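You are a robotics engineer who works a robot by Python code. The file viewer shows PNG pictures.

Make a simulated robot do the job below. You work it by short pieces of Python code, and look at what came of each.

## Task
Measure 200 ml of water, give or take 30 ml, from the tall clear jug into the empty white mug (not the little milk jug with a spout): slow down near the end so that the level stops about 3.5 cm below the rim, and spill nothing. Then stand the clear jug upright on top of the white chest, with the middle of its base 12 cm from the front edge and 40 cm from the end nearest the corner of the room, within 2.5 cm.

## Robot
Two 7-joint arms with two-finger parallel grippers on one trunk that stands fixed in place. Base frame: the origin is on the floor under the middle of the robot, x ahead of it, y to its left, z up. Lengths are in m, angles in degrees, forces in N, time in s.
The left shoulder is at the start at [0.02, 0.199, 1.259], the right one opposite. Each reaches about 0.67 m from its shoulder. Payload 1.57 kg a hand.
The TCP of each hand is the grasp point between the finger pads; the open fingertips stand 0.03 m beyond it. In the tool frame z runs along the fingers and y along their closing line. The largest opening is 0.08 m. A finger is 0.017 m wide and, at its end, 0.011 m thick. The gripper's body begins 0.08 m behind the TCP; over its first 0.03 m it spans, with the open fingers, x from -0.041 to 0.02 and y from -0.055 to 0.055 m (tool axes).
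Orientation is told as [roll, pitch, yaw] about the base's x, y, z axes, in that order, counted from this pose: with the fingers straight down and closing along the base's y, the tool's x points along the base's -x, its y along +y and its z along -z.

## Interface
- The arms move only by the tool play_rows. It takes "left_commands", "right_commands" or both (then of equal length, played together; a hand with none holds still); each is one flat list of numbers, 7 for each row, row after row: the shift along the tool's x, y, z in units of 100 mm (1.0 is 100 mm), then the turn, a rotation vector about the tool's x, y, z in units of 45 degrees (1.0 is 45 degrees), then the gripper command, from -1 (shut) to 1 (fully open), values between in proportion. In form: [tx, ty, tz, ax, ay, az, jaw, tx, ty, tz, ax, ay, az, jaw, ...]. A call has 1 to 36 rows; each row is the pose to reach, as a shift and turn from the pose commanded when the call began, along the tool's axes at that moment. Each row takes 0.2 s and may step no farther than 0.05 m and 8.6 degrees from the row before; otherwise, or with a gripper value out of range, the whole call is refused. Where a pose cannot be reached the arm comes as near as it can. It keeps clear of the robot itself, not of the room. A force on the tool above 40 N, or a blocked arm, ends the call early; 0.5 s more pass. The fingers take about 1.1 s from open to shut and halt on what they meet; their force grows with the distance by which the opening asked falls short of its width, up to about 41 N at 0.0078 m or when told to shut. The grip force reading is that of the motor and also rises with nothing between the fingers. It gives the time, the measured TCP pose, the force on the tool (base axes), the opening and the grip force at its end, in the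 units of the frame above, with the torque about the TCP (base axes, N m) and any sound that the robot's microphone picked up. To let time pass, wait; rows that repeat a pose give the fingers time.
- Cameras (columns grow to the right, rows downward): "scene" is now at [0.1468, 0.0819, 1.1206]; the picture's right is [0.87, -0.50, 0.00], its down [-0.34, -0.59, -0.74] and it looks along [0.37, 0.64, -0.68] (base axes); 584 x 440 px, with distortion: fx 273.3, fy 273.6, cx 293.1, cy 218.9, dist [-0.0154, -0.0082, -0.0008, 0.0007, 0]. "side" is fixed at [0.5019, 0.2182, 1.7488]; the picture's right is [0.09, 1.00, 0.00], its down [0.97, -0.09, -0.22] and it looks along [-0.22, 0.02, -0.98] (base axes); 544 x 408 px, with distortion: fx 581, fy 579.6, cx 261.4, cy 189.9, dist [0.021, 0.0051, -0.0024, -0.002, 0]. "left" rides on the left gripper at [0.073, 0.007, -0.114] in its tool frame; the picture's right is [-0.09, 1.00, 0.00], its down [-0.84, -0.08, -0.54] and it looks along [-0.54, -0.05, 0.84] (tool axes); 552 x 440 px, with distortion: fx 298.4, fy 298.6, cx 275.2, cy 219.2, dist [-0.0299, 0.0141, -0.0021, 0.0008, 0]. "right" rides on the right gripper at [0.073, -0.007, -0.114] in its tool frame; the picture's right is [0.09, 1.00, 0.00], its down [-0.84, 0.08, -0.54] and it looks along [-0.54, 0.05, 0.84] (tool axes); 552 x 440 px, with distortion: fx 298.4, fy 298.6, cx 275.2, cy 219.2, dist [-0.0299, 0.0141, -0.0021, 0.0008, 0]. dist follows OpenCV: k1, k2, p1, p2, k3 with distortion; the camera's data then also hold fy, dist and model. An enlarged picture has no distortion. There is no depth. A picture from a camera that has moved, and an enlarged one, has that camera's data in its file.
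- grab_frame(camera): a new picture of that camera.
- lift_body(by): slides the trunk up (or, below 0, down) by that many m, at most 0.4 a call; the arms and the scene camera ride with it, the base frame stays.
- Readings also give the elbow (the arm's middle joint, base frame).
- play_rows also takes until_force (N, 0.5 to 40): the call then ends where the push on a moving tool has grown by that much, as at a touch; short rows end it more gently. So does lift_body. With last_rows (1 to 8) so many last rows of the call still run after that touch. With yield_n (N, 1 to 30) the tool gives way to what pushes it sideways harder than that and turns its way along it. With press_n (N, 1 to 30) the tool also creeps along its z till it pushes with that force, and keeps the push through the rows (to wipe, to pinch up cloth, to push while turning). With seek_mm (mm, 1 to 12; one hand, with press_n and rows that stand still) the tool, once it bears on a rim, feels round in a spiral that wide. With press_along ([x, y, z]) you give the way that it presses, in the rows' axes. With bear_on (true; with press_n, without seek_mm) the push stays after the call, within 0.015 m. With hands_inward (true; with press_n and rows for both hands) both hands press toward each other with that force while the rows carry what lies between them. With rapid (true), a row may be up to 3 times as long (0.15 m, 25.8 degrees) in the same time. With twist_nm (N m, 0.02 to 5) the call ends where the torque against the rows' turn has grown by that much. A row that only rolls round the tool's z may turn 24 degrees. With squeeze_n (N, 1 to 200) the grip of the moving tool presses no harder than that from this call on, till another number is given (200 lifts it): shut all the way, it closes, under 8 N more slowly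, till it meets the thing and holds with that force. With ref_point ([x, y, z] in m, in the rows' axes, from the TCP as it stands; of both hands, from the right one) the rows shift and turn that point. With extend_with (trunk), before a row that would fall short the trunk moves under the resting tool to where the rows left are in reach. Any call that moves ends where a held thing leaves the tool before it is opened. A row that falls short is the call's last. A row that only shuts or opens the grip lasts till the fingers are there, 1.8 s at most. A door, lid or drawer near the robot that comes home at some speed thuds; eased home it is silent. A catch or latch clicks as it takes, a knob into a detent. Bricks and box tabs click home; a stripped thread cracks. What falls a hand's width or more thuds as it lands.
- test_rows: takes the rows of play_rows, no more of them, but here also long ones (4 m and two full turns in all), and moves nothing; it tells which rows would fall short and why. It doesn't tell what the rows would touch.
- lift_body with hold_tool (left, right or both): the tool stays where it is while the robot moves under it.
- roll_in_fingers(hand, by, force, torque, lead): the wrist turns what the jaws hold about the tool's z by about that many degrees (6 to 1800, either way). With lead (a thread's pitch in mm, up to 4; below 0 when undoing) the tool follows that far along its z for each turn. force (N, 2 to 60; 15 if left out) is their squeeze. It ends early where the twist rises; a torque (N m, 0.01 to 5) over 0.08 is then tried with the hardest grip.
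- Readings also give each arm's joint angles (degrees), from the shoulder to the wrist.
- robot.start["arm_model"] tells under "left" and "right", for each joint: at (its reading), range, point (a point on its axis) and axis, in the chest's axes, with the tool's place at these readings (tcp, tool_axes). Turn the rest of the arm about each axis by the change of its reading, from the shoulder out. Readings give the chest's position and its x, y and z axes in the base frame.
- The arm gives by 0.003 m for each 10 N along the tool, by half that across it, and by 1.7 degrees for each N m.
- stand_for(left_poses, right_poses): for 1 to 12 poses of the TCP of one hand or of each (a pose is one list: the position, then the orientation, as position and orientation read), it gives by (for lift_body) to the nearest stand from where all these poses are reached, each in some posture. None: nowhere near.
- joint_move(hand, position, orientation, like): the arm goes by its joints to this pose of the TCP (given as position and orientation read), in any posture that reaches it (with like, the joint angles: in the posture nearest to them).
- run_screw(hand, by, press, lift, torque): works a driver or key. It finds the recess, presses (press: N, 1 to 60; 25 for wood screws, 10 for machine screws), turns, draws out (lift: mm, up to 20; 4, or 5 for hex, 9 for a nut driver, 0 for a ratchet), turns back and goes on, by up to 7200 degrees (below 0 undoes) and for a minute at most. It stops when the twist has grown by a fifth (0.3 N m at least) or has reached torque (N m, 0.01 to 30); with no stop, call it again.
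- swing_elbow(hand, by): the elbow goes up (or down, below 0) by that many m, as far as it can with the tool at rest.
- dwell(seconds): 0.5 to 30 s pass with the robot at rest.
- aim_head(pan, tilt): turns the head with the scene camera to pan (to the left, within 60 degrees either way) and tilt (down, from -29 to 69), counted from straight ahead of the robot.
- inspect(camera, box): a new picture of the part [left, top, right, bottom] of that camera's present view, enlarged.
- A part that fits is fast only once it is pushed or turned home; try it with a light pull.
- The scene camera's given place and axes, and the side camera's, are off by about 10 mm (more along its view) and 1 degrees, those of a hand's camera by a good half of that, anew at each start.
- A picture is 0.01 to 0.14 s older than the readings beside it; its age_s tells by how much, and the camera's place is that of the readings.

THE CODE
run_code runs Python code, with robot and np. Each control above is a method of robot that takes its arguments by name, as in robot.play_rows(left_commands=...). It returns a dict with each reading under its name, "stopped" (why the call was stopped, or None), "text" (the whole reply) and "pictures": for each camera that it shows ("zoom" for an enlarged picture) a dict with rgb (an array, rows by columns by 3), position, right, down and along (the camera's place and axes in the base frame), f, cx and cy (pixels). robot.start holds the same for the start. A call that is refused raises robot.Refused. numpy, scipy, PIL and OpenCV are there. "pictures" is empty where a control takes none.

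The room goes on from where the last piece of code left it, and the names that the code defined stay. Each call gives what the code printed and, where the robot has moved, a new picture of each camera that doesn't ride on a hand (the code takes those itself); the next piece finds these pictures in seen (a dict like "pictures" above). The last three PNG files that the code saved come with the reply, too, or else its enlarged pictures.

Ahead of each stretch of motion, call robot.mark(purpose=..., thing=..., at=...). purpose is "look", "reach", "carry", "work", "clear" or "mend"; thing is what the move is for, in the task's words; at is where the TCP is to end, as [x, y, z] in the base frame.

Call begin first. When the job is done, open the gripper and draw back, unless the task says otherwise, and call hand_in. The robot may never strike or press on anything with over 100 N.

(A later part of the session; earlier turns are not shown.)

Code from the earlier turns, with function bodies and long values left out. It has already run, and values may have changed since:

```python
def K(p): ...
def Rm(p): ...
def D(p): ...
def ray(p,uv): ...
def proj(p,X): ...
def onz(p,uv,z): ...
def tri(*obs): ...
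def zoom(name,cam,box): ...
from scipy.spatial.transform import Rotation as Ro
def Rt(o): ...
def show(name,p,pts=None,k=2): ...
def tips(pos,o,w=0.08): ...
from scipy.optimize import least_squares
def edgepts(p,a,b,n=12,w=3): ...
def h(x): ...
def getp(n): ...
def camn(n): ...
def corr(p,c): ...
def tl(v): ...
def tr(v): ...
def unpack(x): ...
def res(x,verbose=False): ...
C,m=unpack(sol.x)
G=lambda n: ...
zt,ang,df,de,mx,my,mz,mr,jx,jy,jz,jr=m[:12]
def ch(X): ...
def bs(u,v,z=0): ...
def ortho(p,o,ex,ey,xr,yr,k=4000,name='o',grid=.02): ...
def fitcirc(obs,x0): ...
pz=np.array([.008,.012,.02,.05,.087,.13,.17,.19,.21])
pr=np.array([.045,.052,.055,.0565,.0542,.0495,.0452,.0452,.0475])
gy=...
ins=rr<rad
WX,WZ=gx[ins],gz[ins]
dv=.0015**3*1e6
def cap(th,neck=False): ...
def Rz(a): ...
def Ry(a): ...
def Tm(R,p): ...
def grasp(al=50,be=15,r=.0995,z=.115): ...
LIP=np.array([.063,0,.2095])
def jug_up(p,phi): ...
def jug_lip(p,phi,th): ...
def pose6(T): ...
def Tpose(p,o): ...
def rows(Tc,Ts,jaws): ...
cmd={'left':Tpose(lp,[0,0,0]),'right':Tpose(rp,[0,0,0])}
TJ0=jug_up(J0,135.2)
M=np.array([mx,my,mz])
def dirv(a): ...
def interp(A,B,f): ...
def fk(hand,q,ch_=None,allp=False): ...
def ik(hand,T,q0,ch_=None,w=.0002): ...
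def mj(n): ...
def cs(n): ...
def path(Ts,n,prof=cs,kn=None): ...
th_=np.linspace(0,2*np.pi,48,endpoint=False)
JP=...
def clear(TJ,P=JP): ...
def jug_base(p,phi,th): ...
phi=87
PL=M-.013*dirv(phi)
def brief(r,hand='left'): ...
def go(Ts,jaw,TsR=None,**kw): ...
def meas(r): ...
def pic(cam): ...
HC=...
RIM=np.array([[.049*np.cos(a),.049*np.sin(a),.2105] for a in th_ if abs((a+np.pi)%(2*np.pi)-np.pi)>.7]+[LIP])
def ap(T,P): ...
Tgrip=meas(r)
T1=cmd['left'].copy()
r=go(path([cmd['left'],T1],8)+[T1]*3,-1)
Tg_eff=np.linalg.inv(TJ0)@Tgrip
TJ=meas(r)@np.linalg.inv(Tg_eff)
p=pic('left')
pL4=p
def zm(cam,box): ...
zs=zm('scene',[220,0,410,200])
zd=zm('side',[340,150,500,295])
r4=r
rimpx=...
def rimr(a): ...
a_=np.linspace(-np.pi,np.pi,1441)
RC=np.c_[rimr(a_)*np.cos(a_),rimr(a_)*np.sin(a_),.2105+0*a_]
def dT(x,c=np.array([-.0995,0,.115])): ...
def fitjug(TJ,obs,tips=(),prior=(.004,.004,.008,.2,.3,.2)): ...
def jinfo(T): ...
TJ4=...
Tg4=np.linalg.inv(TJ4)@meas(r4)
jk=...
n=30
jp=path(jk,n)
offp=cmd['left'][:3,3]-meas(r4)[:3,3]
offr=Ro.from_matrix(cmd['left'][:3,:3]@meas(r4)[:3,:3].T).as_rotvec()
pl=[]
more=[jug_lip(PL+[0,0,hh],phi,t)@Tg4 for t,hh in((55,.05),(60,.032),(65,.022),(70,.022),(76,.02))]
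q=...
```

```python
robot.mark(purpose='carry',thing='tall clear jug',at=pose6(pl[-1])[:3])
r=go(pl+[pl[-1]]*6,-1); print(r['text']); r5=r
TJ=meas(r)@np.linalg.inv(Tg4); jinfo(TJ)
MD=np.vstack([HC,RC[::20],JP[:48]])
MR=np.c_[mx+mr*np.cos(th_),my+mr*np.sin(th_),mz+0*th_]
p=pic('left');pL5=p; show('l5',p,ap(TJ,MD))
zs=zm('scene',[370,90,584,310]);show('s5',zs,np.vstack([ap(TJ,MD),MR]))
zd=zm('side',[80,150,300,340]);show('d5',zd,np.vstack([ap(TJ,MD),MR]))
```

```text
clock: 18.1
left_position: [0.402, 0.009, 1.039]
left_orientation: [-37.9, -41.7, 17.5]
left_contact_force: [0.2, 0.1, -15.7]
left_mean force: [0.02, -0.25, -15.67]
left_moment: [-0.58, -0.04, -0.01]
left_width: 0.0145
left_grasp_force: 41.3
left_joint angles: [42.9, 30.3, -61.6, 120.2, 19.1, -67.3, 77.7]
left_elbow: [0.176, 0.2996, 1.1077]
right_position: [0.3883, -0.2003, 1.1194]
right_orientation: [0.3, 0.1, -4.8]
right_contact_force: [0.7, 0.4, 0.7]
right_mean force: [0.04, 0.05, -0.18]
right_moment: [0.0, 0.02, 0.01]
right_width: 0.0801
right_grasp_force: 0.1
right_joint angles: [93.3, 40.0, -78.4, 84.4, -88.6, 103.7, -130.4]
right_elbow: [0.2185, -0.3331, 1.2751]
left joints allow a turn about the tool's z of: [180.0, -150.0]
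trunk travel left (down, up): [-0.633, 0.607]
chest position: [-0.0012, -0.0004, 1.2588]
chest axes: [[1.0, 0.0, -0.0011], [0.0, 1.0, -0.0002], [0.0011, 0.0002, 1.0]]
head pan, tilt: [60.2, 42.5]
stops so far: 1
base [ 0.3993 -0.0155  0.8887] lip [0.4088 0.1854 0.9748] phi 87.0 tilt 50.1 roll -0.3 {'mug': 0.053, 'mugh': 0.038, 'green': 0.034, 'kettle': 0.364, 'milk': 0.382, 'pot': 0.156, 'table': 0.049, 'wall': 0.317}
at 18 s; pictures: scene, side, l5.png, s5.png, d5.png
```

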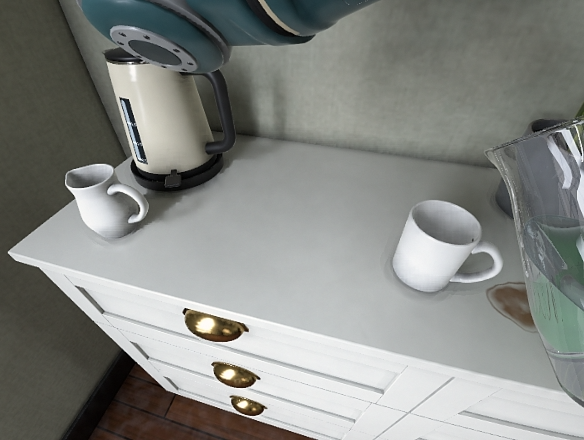

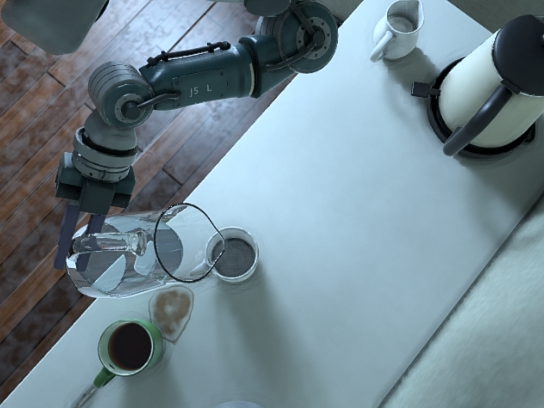

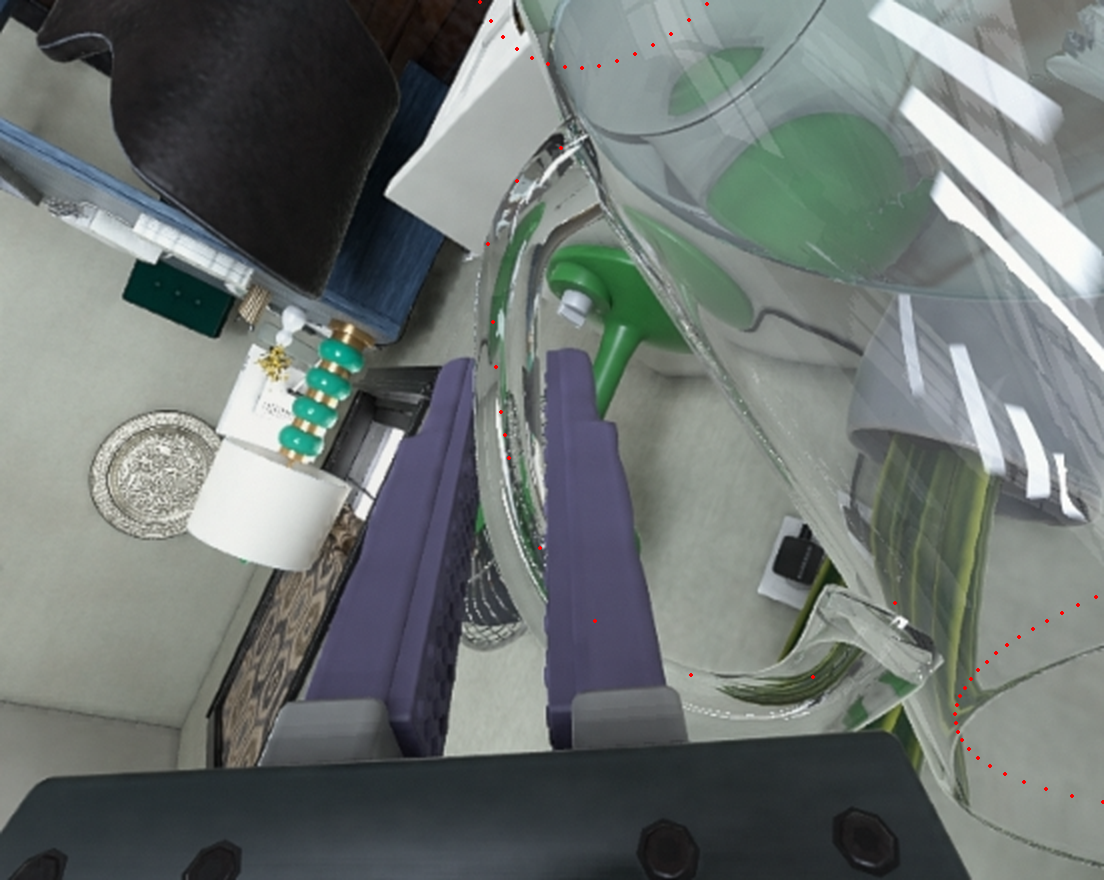

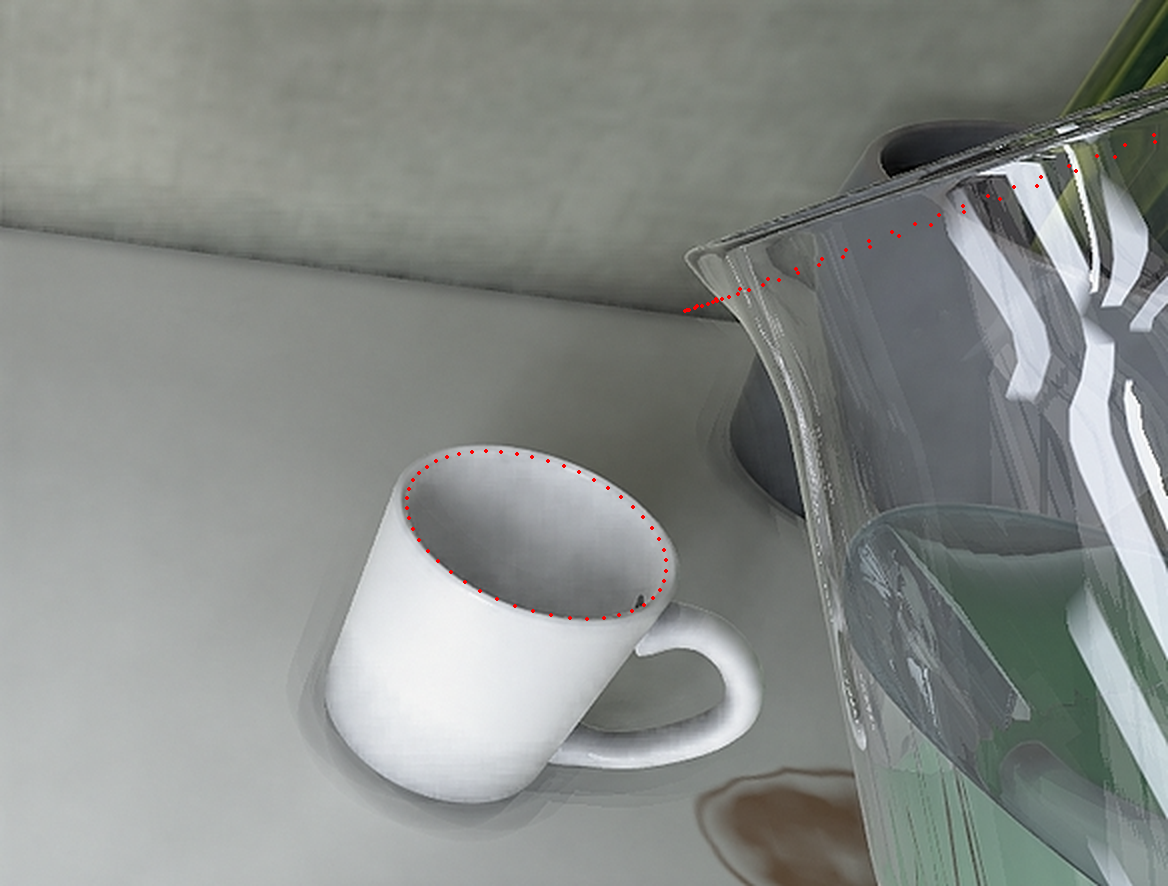

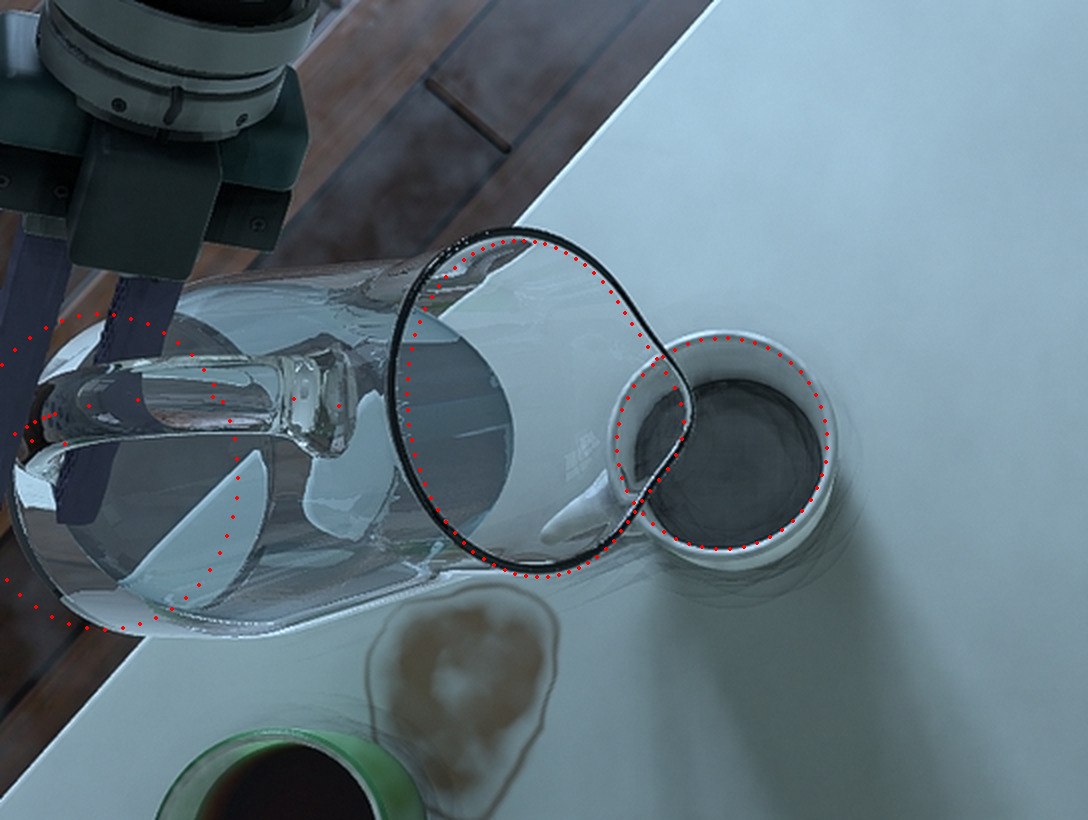

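```python
H=lambda l:[h(x) for x in l]
TJ5=fitjug(TJ,[(zd,H([(391,380),(400,315),(435,262),(480,236),(520,230),(570,245),(620,292),(665,358),(665,468),(620,540),(580,566),(535,571),(470,548),(420,490),(398,435)])),(pL5,H([(1095,652),(1020,673),(975,810),(1040,843),(1095,863)]))],[(zs,h((690,256))),(zd,h((691,410)))])
jinfo(TJ5)
# water level from its outline on the inner wall
def wallpt(T,p,uv,far):
    o,d=ray(p,uv);Ti=np.linalg.inv(T);ts=np.arange(.1,1.2,.0002);Q=ap(Ti,o+ts[:,None]*d)
    i=np.where((np.hypot(Q[:,0],Q[:,1])<np.interp(Q[:,2],pz,pr))&(Q[:,2]>0)&(Q[:,2]<.21))[0]
    return None if len(i)==0 else o+ts[i[-1] if far else i[0]]*d
lv=[wallpt(TJ5,zd,uv,True) for uv in H([(512,430),(495,370),(440,320),(495,500)])]+[wallpt(TJ5,zs,uv,False) for uv in H([(920,730),(1000,810)])]+[wallpt(TJ5,zs,uv,True) for uv in H([(940,504),(1020,513)])]
print([None if x is None else round(x[2],4) for x in lv])
WP=np.c_[WX,gy[ins],WZ]
def level(T,vol): return np.sort(WP@T[2,:3]+T[2,3])[int(vol/dv)]
print('model level',[(v,round(level(TJ5,v),4)) for v in(700,755,800)])
show('l5',pL5,ap(TJ5,MD));show('s5',zs,np.vstack([ap(TJ5,MD),MR]));show('d5',zd,np.vstack([ap(TJ5,MD),MR]))
```

```text
res [ 0.2  0.9  0.4 -0.1  0.3  0.6  0.2 -1.3 -0.5  1.7  1.3  0.3  0.3 -0.   0.1  1.3 -0.4  0.6 -0.2 -0.8  0.2  2.2  2.2 -0.5 -0.3  0.1 -0.2 -0.9 -0.  -0.2 -0.2
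  0.1]
d [-0.0006 -0.0036 -0.0003] [-1.915  -4.2717  0.8747]
base [ 0.4055 -0.0052  0.8876] lip [0.4068 0.189  0.9883] phi 88.4 tilt 45.8 roll -1.2 {'mug': 0.052, 'mugh': 0.036, 'green': 0.028, 'kettle': 0.361, 'milk': 0.384, 'pot': 0.157, 'table': 0.05, 'wall': 0.316}
[np.float64(0.9522), np.float64(0.9542), np.float64(0.9548), np.float64(0.9513), np.float64(0.9416), np.float64(0.9428), np.float64(0.951), np.float64(0.9505)]
model level [(700, np.float64(0.9458)), (755, np.float64(0.9501)), (800, np.float64(0.9537))]
at 18 s; pictures: l5.png, s5.png, d5.png
```

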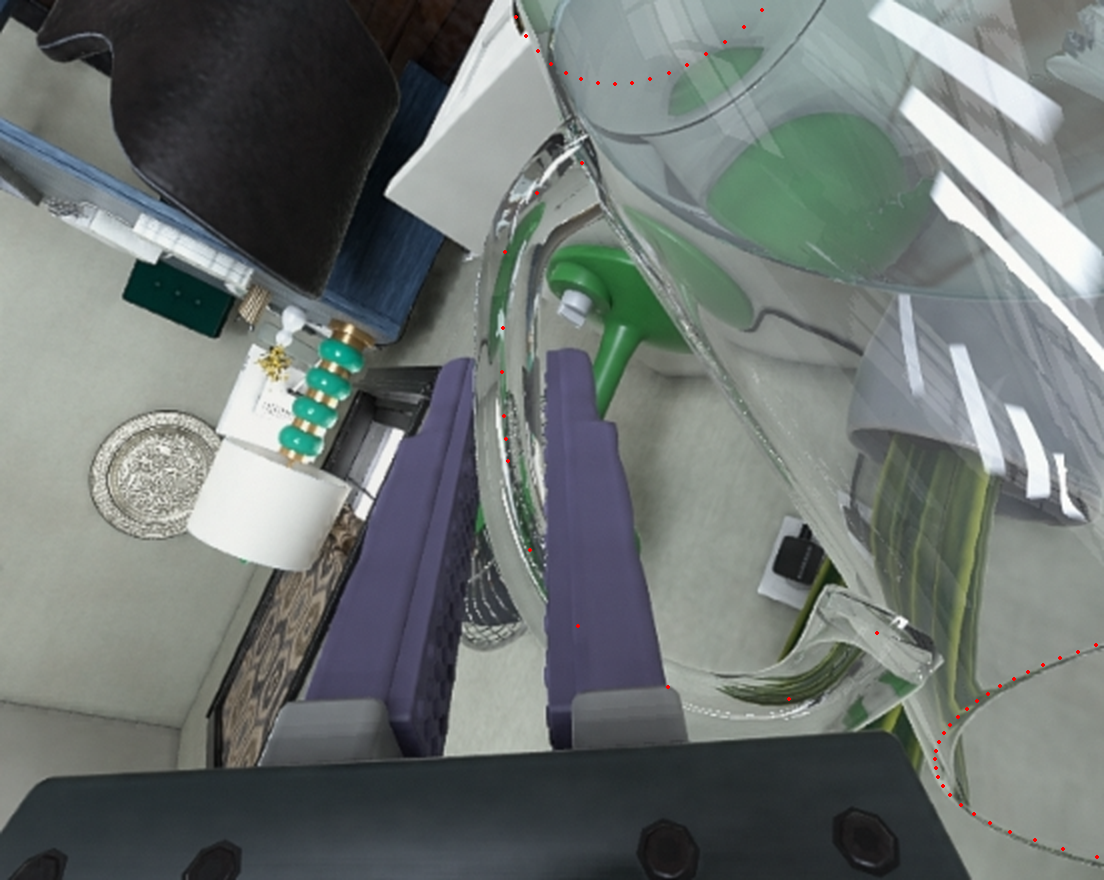

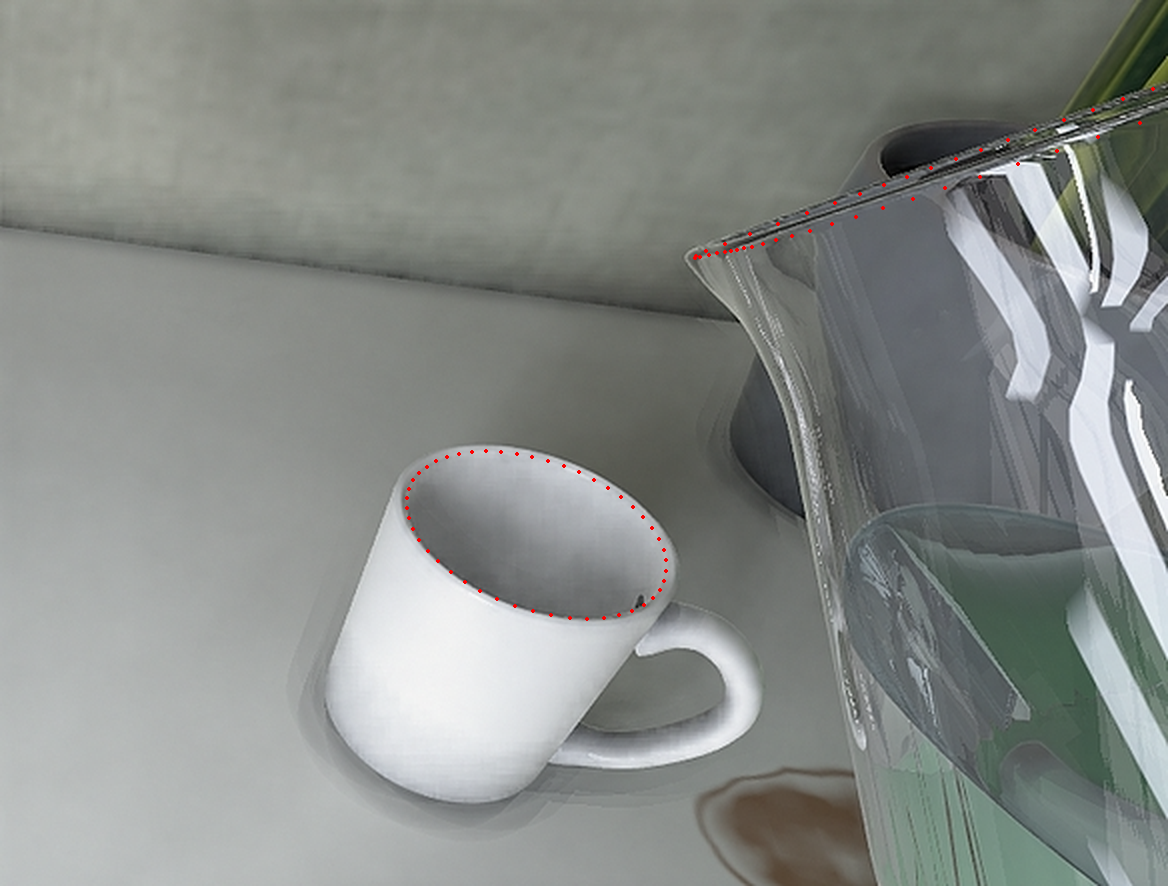

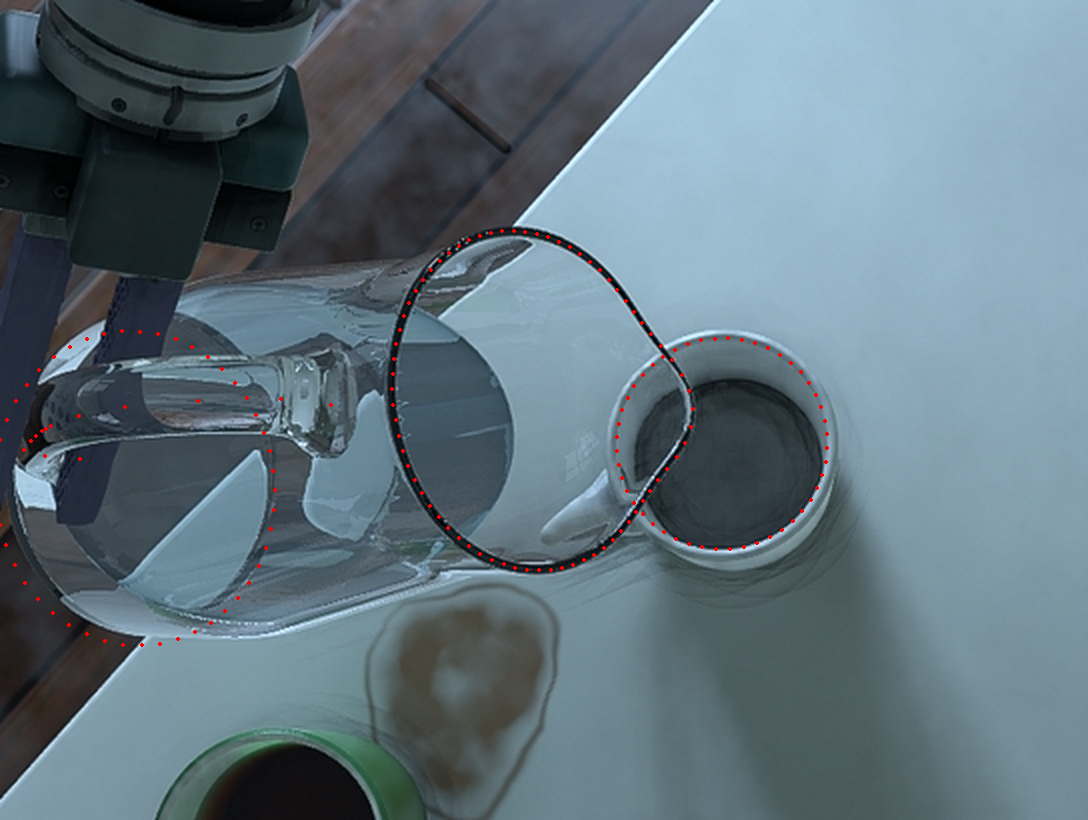

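```python
Tg5=np.linalg.inv(TJ5)@meas(r5)
phi=86.5;PL=M-.012*dirv(phi)
def jcmd(TJd,Tg_,rr):
    A=TJd@Tg_;Tm_=meas(rr);return Tm(cmd['left'][:3,:3]@Tm_[:3,:3].T@A[:3,:3],A[:3,3]+cmd['left'][:3,3]-Tm_[:3,3])
jp=path([TJ5,jug_lip(PL+[0,0,.058],phi,54),jug_lip(PL+[0,0,.032],phi,60)],12)
for T in jp[2::3]: jinfo(T)
pl=[jcmd(T,Tg5,r5) for T in jp]
robot.mark(purpose='work',thing='pour water from the tall clear jug into the white mug',at=pose6(pl[-1])[:3])
r=go(pl+[pl[-1]]*10,-1); brief(r); print(r['left_mean force']); r6=r
TJ=meas(r)@np.linalg.inv(Tg5); jinfo(TJ)
pL6=pic('left'); show('l6',pL6,ap(TJ,MD))
zs=zm('scene',[385,130,584,300]);show('s6',zs,np.vstack([ap(TJ,MD),MR]))
zd=zm('side',[100,170,290,330]);show('d6',zd,np.vstack([ap(TJ,MD),MR]))
```

```text
base [ 0.4015 -0.0098  0.8855] lip [0.4067 0.1869 0.9811] phi 87.7 tilt 47.4 roll -0.7 {'mug': 0.051, 'mugh': 0.036, 'green': 0.031, 'kettle': 0.362, 'milk': 0.382, 'pot': 0.158, 'table': 0.047, 'wall': 0.318}
base [ 0.395  -0.0194  0.8809] lip [0.4066 0.1839 0.9607] phi 86.7 tilt 51.9 roll -0.1 {'mug': 0.046, 'mugh': 0.034, 'green': 0.035, 'kettle': 0.364, 'milk': 0.378, 'pot': 0.158, 'table': 0.04, 'wall': 0.32}
base [ 0.3937 -0.0268  0.8767] lip [0.4067 0.1832 0.9367] phi 86.4 tilt 57.3 roll -0.1 {'mug': 0.034, 'mugh': 0.025, 'green': 0.035, 'kettle': 0.364, 'milk': 0.373, 'pot': 0.158, 'table': 0.035, 'wall': 0.318}
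base [ 0.3936 -0.0292  0.875 ] lip [0.4066 0.1834 0.9252] phi 86.5 tilt 60.0 roll 0.0 {'mug': 0.028, 'mugh': 0.019, 'green': 0.035, 'kettle': 0.364, 'milk': 0.37, 'pot': 0.157, 'table': 0.033, 'wall': 0.317}
t 22.5 stop None pos [0.3931, 0.021, 1.0188] ori [-54.0, -35.1, 24.9] F [-0.6, 0.5, -15.2] M [-0.27, -0.03, 0.01] w 0.0145 g 41.2 q [33.2, 39.4, -57.8, 118.5, 22.7, -43.3, 79.1] chest [-0.0007, -0.0001, 1.2581]
[0.2, 0.06, -15.61]
base [ 0.3911 -0.0297  0.8754] lip [0.4038 0.1828 0.9256] phi 87.0 tilt 60.0 roll 0.4 {'mug': 0.028, 'mugh': 0.021, 'green': 0.038, 'kettle': 0.363, 'milk': 0.369, 'pot': 0.16, 'table': 0.034, 'wall': 0.319}
at 23 s; pictures: scene, side, l6.png, s6.png, d6.png
```

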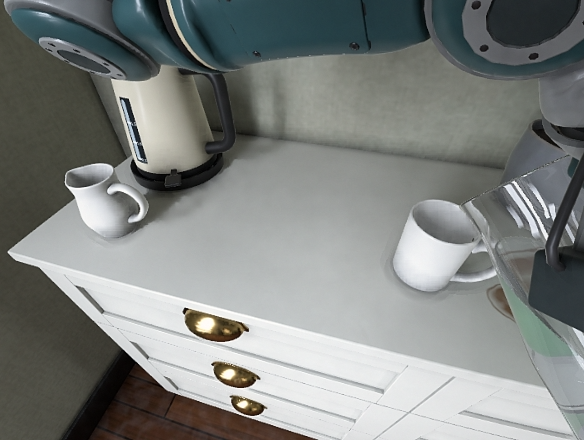

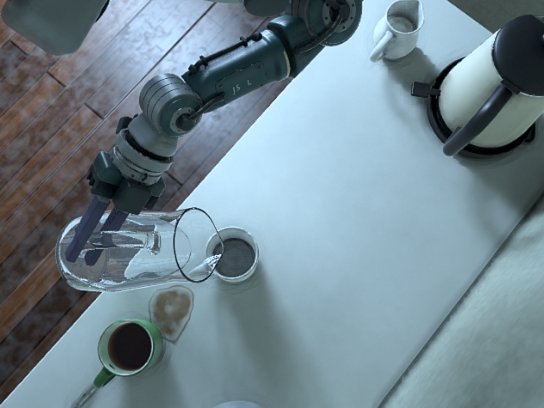

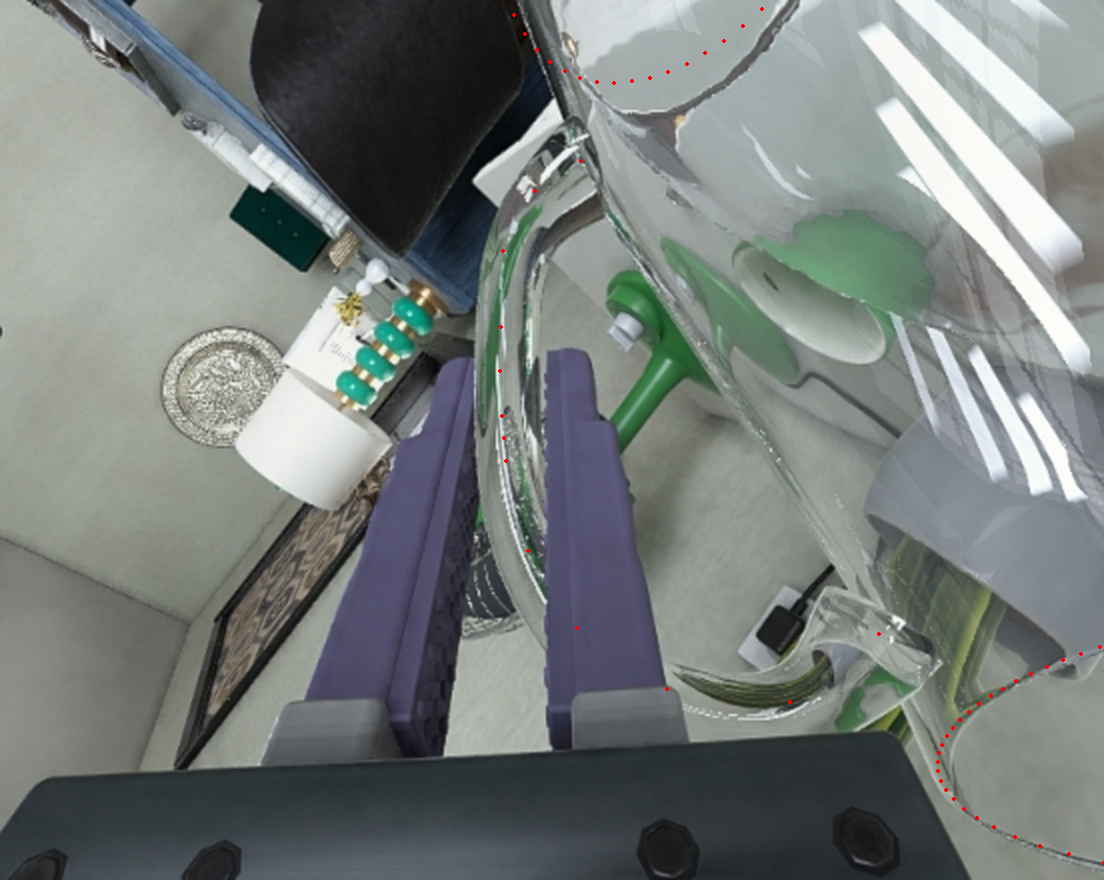

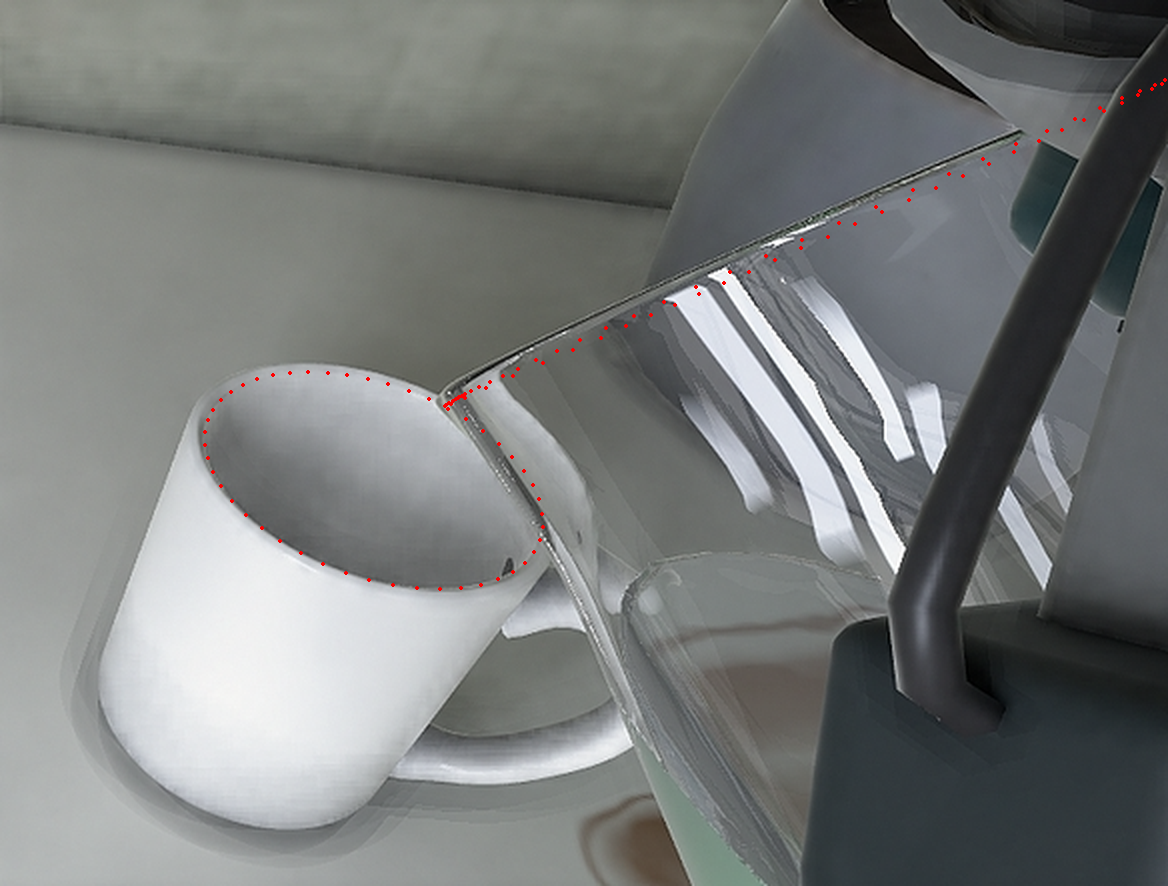

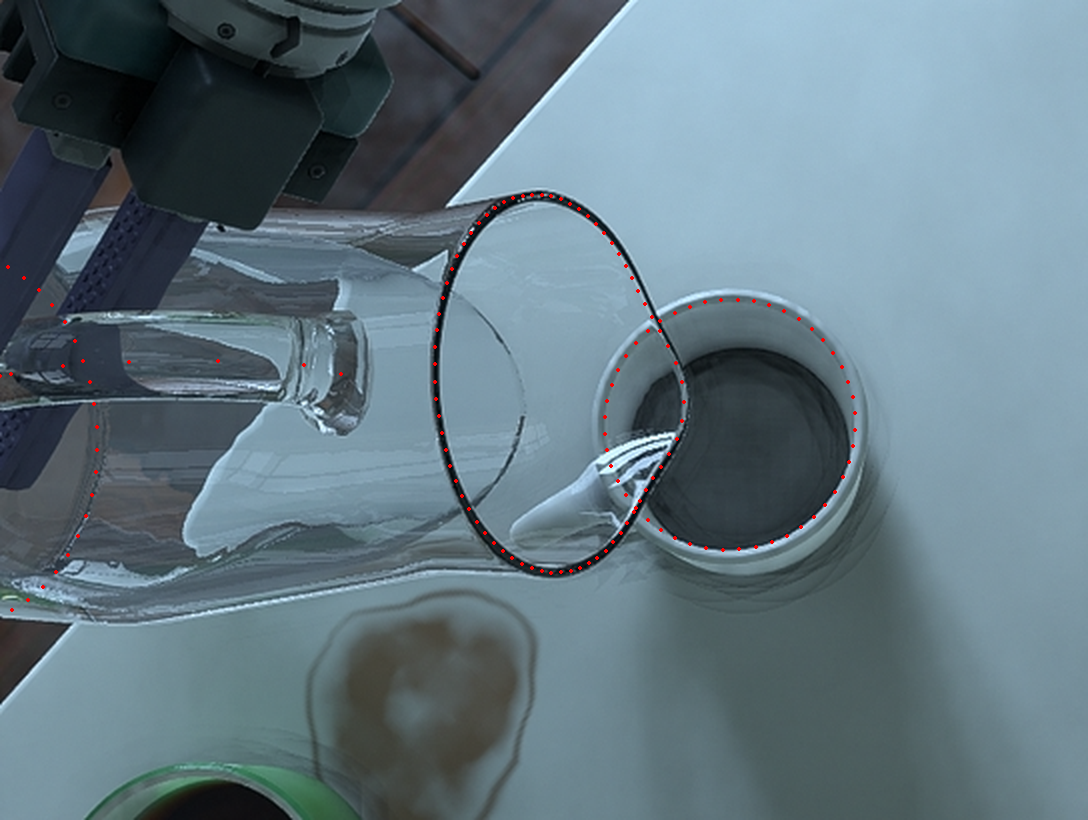

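```python
Tg6=np.linalg.inv(jug_lip([.404,.184,.928],87,59.3)@np.eye(4))@meas(r6)
Tg6=np.linalg.inv(fitjug(TJ,[(zd,H([(436,380),(447,270),(480,215),(538,192),(590,212),(630,262),(660,325),(662,475),(625,540),(560,573),(500,555),(450,470)])),(zs,H([(600,313),(800,226),(1000,138)]))],[(zs,h((445,396))),(zd,h((687,402)))],prior=(.002,.002,.002,.03,.03,.03)))@meas(r6)
TJ6=meas(r6)@np.linalg.inv(Tg6);jinfo(TJ6)
offT=(cmd['left'][:3,:3]@meas(r6)[:3,:3].T,cmd['left'][:3,3]-meas(r6)[:3,3])
def jc(TJd): A=TJd@Tg6;return Tm(offT[0]@A[:3,:3],A[:3,3]+offT[1])
def pourT(th): return jug_lip(PL+[0,0,np.interp(th,[55,59,64,70],[.05,.034,.022,.02])],phi,th)
F0=-15.63
def look(tag,rr):
    global zs,zd
    TJ=meas(rr)@np.linalg.inv(Tg6);jinfo(TJ)
    zs=zm('scene',[398,185,500,262]);show('s'+tag,zs)
    zd=zm('side',[190,220,280,290]);show('d'+tag,zd)
jp=path([TJ6,pourT(62),pourT(65.5)],15)
pl=[jc(T) for T in jp]
robot.mark(purpose='work',thing='pour water from the tall clear jug into the white mug',at=pose6(pl[-1])[:3])
r=go(pl+[pl[-1]]*6,-1); brief(r); print(r['left_mean force'],'ml',(r['left_mean force'][2]-F0)/9.81*1000); r7=r
look('7',r)
```

```text
res [-0.3  1.2  1.4  0.4  0.3  0.3 -0.5  0.8  1.5  0.1  1.2  0.3 -0.4 -0.2 -0.4 -0.2  3.2  1.4 -0.6 -0.4  0.1  0.2  0.   0.1  0.3 -0.5  0.2]
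d [0.0004 0.0001 0.0002] [ 0.5231 -0.7949  0.3392]
base [ 0.3895 -0.0272  0.8744] lip [0.4038 0.1845 0.9275] phi 87.6 tilt 59.2 roll 1.5 {'mug': 0.028, 'mugh': 0.021, 'green': 0.038, 'kettle': 0.362, 'milk': 0.368, 'pot': 0.16, 'table': 0.033, 'wall': 0.318}
t 26.9 stop None pos [0.3964, 0.0317, 1.0242] ori [-60.8, -32.7, 28.6] F [-0.3, -0.7, -15.6] M [-0.14, -0.03, 0.02] w 0.0145 g 41.3 q [30.5, 42.5, -55.6, 117.0, 25.1, -33.8, 79.6] chest [-0.0007, -0.0001, 1.2581]
[-0.01, 0.03, -15.57] ml 6.116207951070387
base [ 0.3937 -0.0317  0.8858] lip [0.408  0.1845 0.9161] phi 86.1 tilt 65.3 roll -0.1 {'mug': 0.022, 'mugh': 0.017, 'green': 0.035, 'kettle': 0.361, 'milk': 0.367, 'pot': 0.155, 'table': 0.041, 'wall': 0.313}
at 28 s; pictures: scene, side, s7.png, d7.png
```

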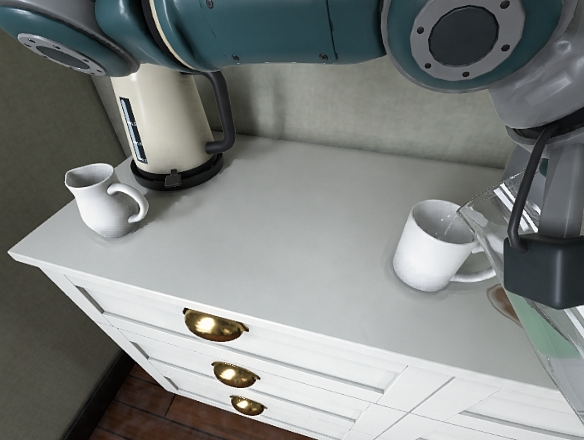

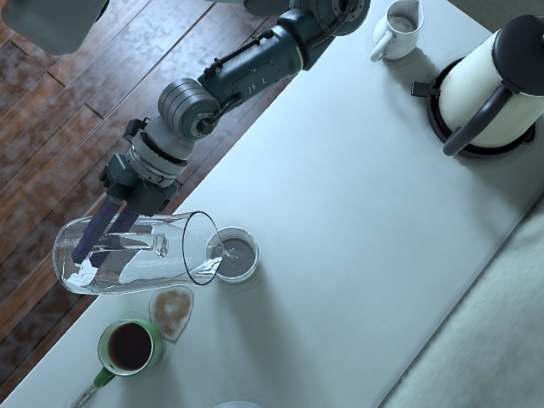

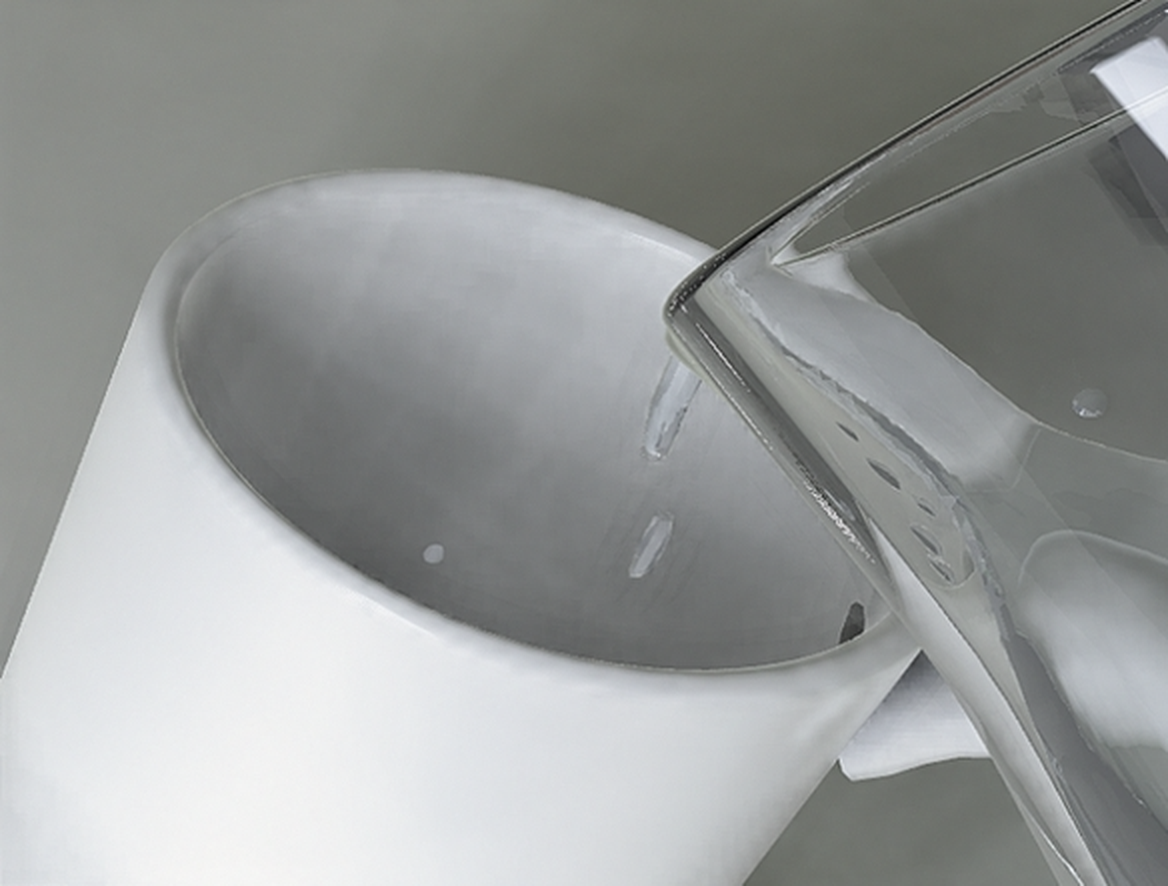

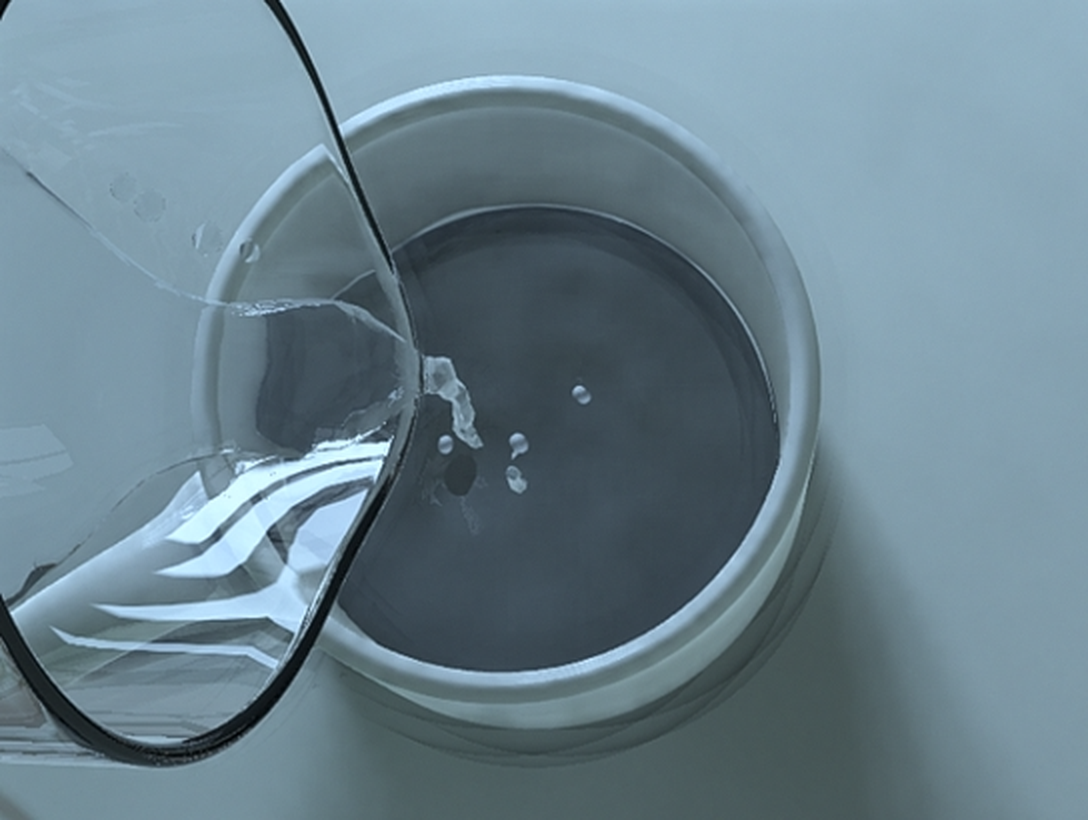

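```python
def tilt(a,b,n,hold):
    pl=[jc(pourT(a+(b-a)*f)) for f in cs(n)]
    robot.mark(purpose='work',thing='pour water from the tall clear jug into the white mug',at=pose6(pl[-1])[:3])
    r=go(pl+[pl[-1]]*hold,-1); brief(r)
    if 'left_mean force' in r: print(r['left_mean force'],'ml',(r['left_mean force'][2]-F0)/9.81*1000)
    return r
r=tilt(65.5,68,8,8); r8=r
look('8',r)
```

```text
t 31.1 stop None pos [0.3971, 0.0369, 1.0282] ori [-63.2, -31.2, 30.1] F [-0.1, 0.0, -15.2] M [-0.05, 0.04, 0.02] w 0.0145 g 41.1 q [29.7, 44.2, -54.6, 117.3, 26.8, -30.8, 80.2] chest [-0.0007, -0.0001, 1.2581]
[-0.07, -0.03, -15.23] ml 40.77471967380228
base [ 0.3939 -0.0325  0.8927] lip [0.4075 0.1849 0.9135] phi 86.7 tilt 67.8 roll 0.3 {'mug': 0.02, 'mugh': 0.018, 'green': 0.036, 'kettle': 0.36, 'milk': 0.366, 'pot': 0.155, 'table': 0.047, 'wall': 0.311}
at 32 s; pictures: scene, side, s8.png, d8.png
```

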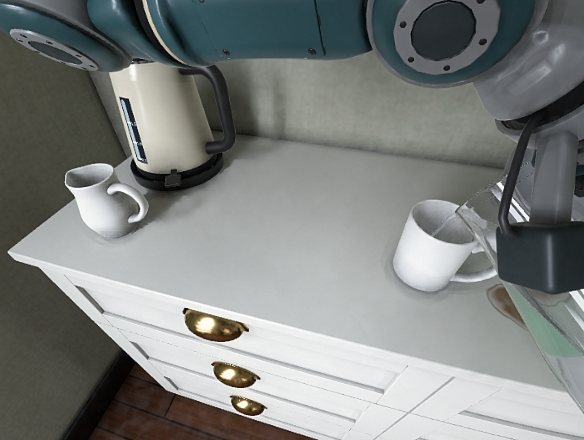

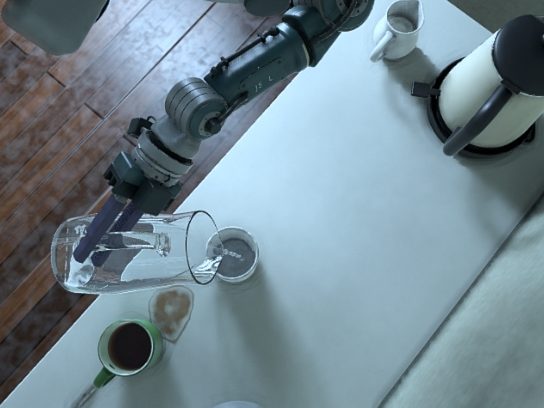

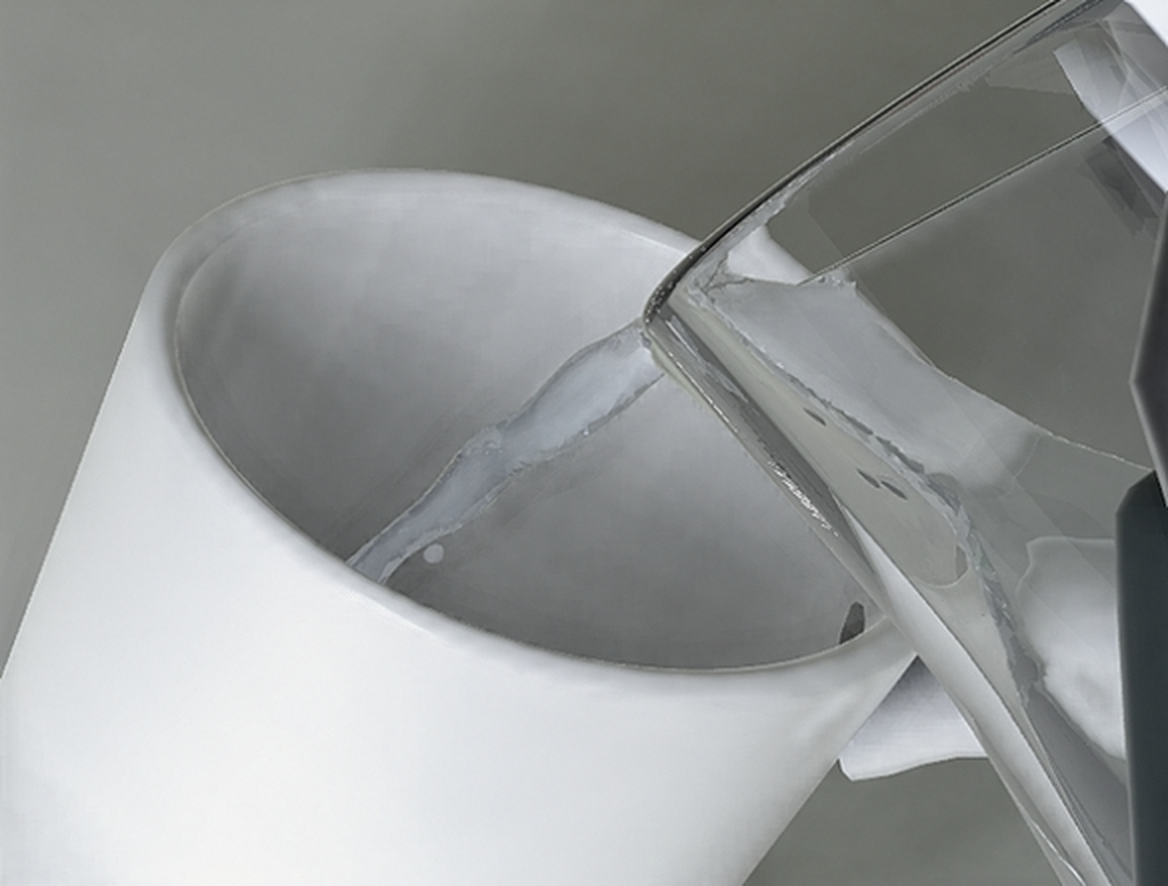

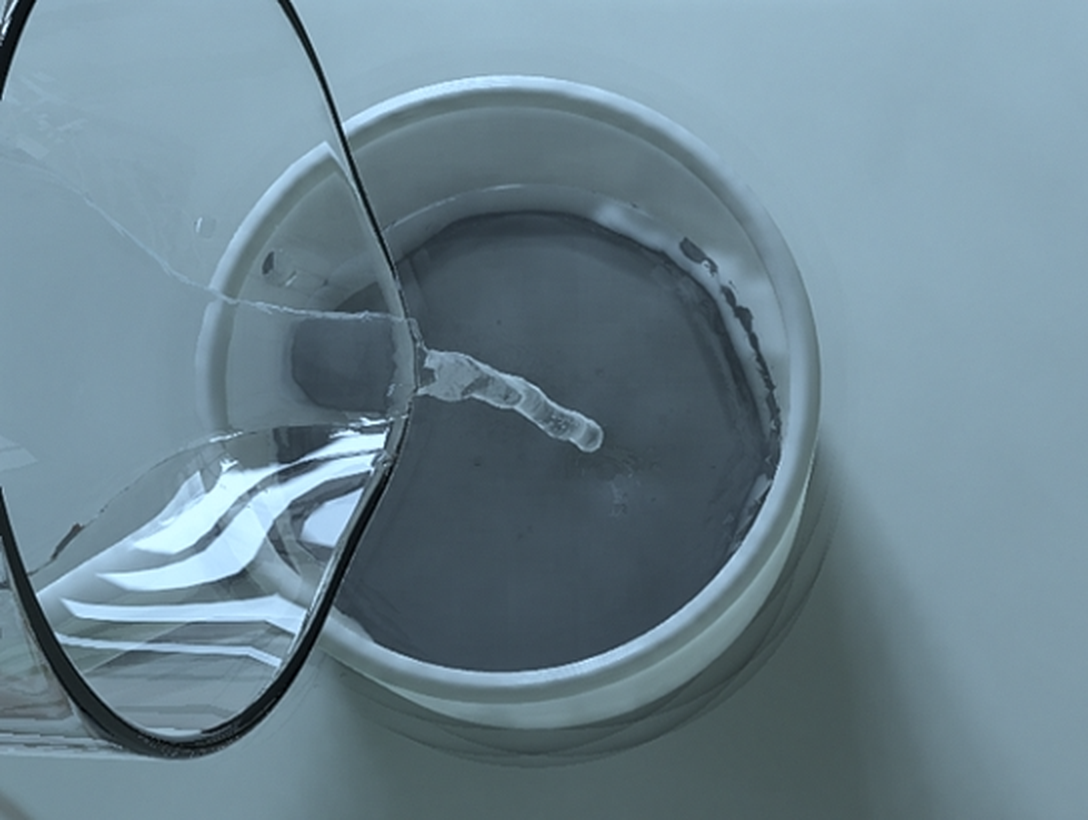

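```python
r=tilt(68,69.5,6,8); r9=r
look('9',r)
```

```text
t 34.9 stop None pos [0.3984, 0.0404, 1.0323] ori [-64.8, -30.6, 30.9] F [0.5, 0.2, -14.9] M [0.0, 0.0, 0.02] w 0.0145 g 40.8 q [29.6, 45.3, -54.2, 117.2, 28.1, -28.9, 80.2] chest [-0.0006, -0.0001, 1.2581]
[0.01, 0.07, -14.6] ml 104.99490316004088
base [ 0.3956 -0.0325  0.8986] lip [0.4093 0.1854 0.9138] phi 86.0 tilt 69.3 roll -0.4 {'mug': 0.02, 'mugh': 0.019, 'green': 0.036, 'kettle': 0.359, 'milk': 0.366, 'pot': 0.154, 'table': 0.052, 'wall': 0.309}
at 36 s; pictures: scene, side, s9.png, d9.png
```

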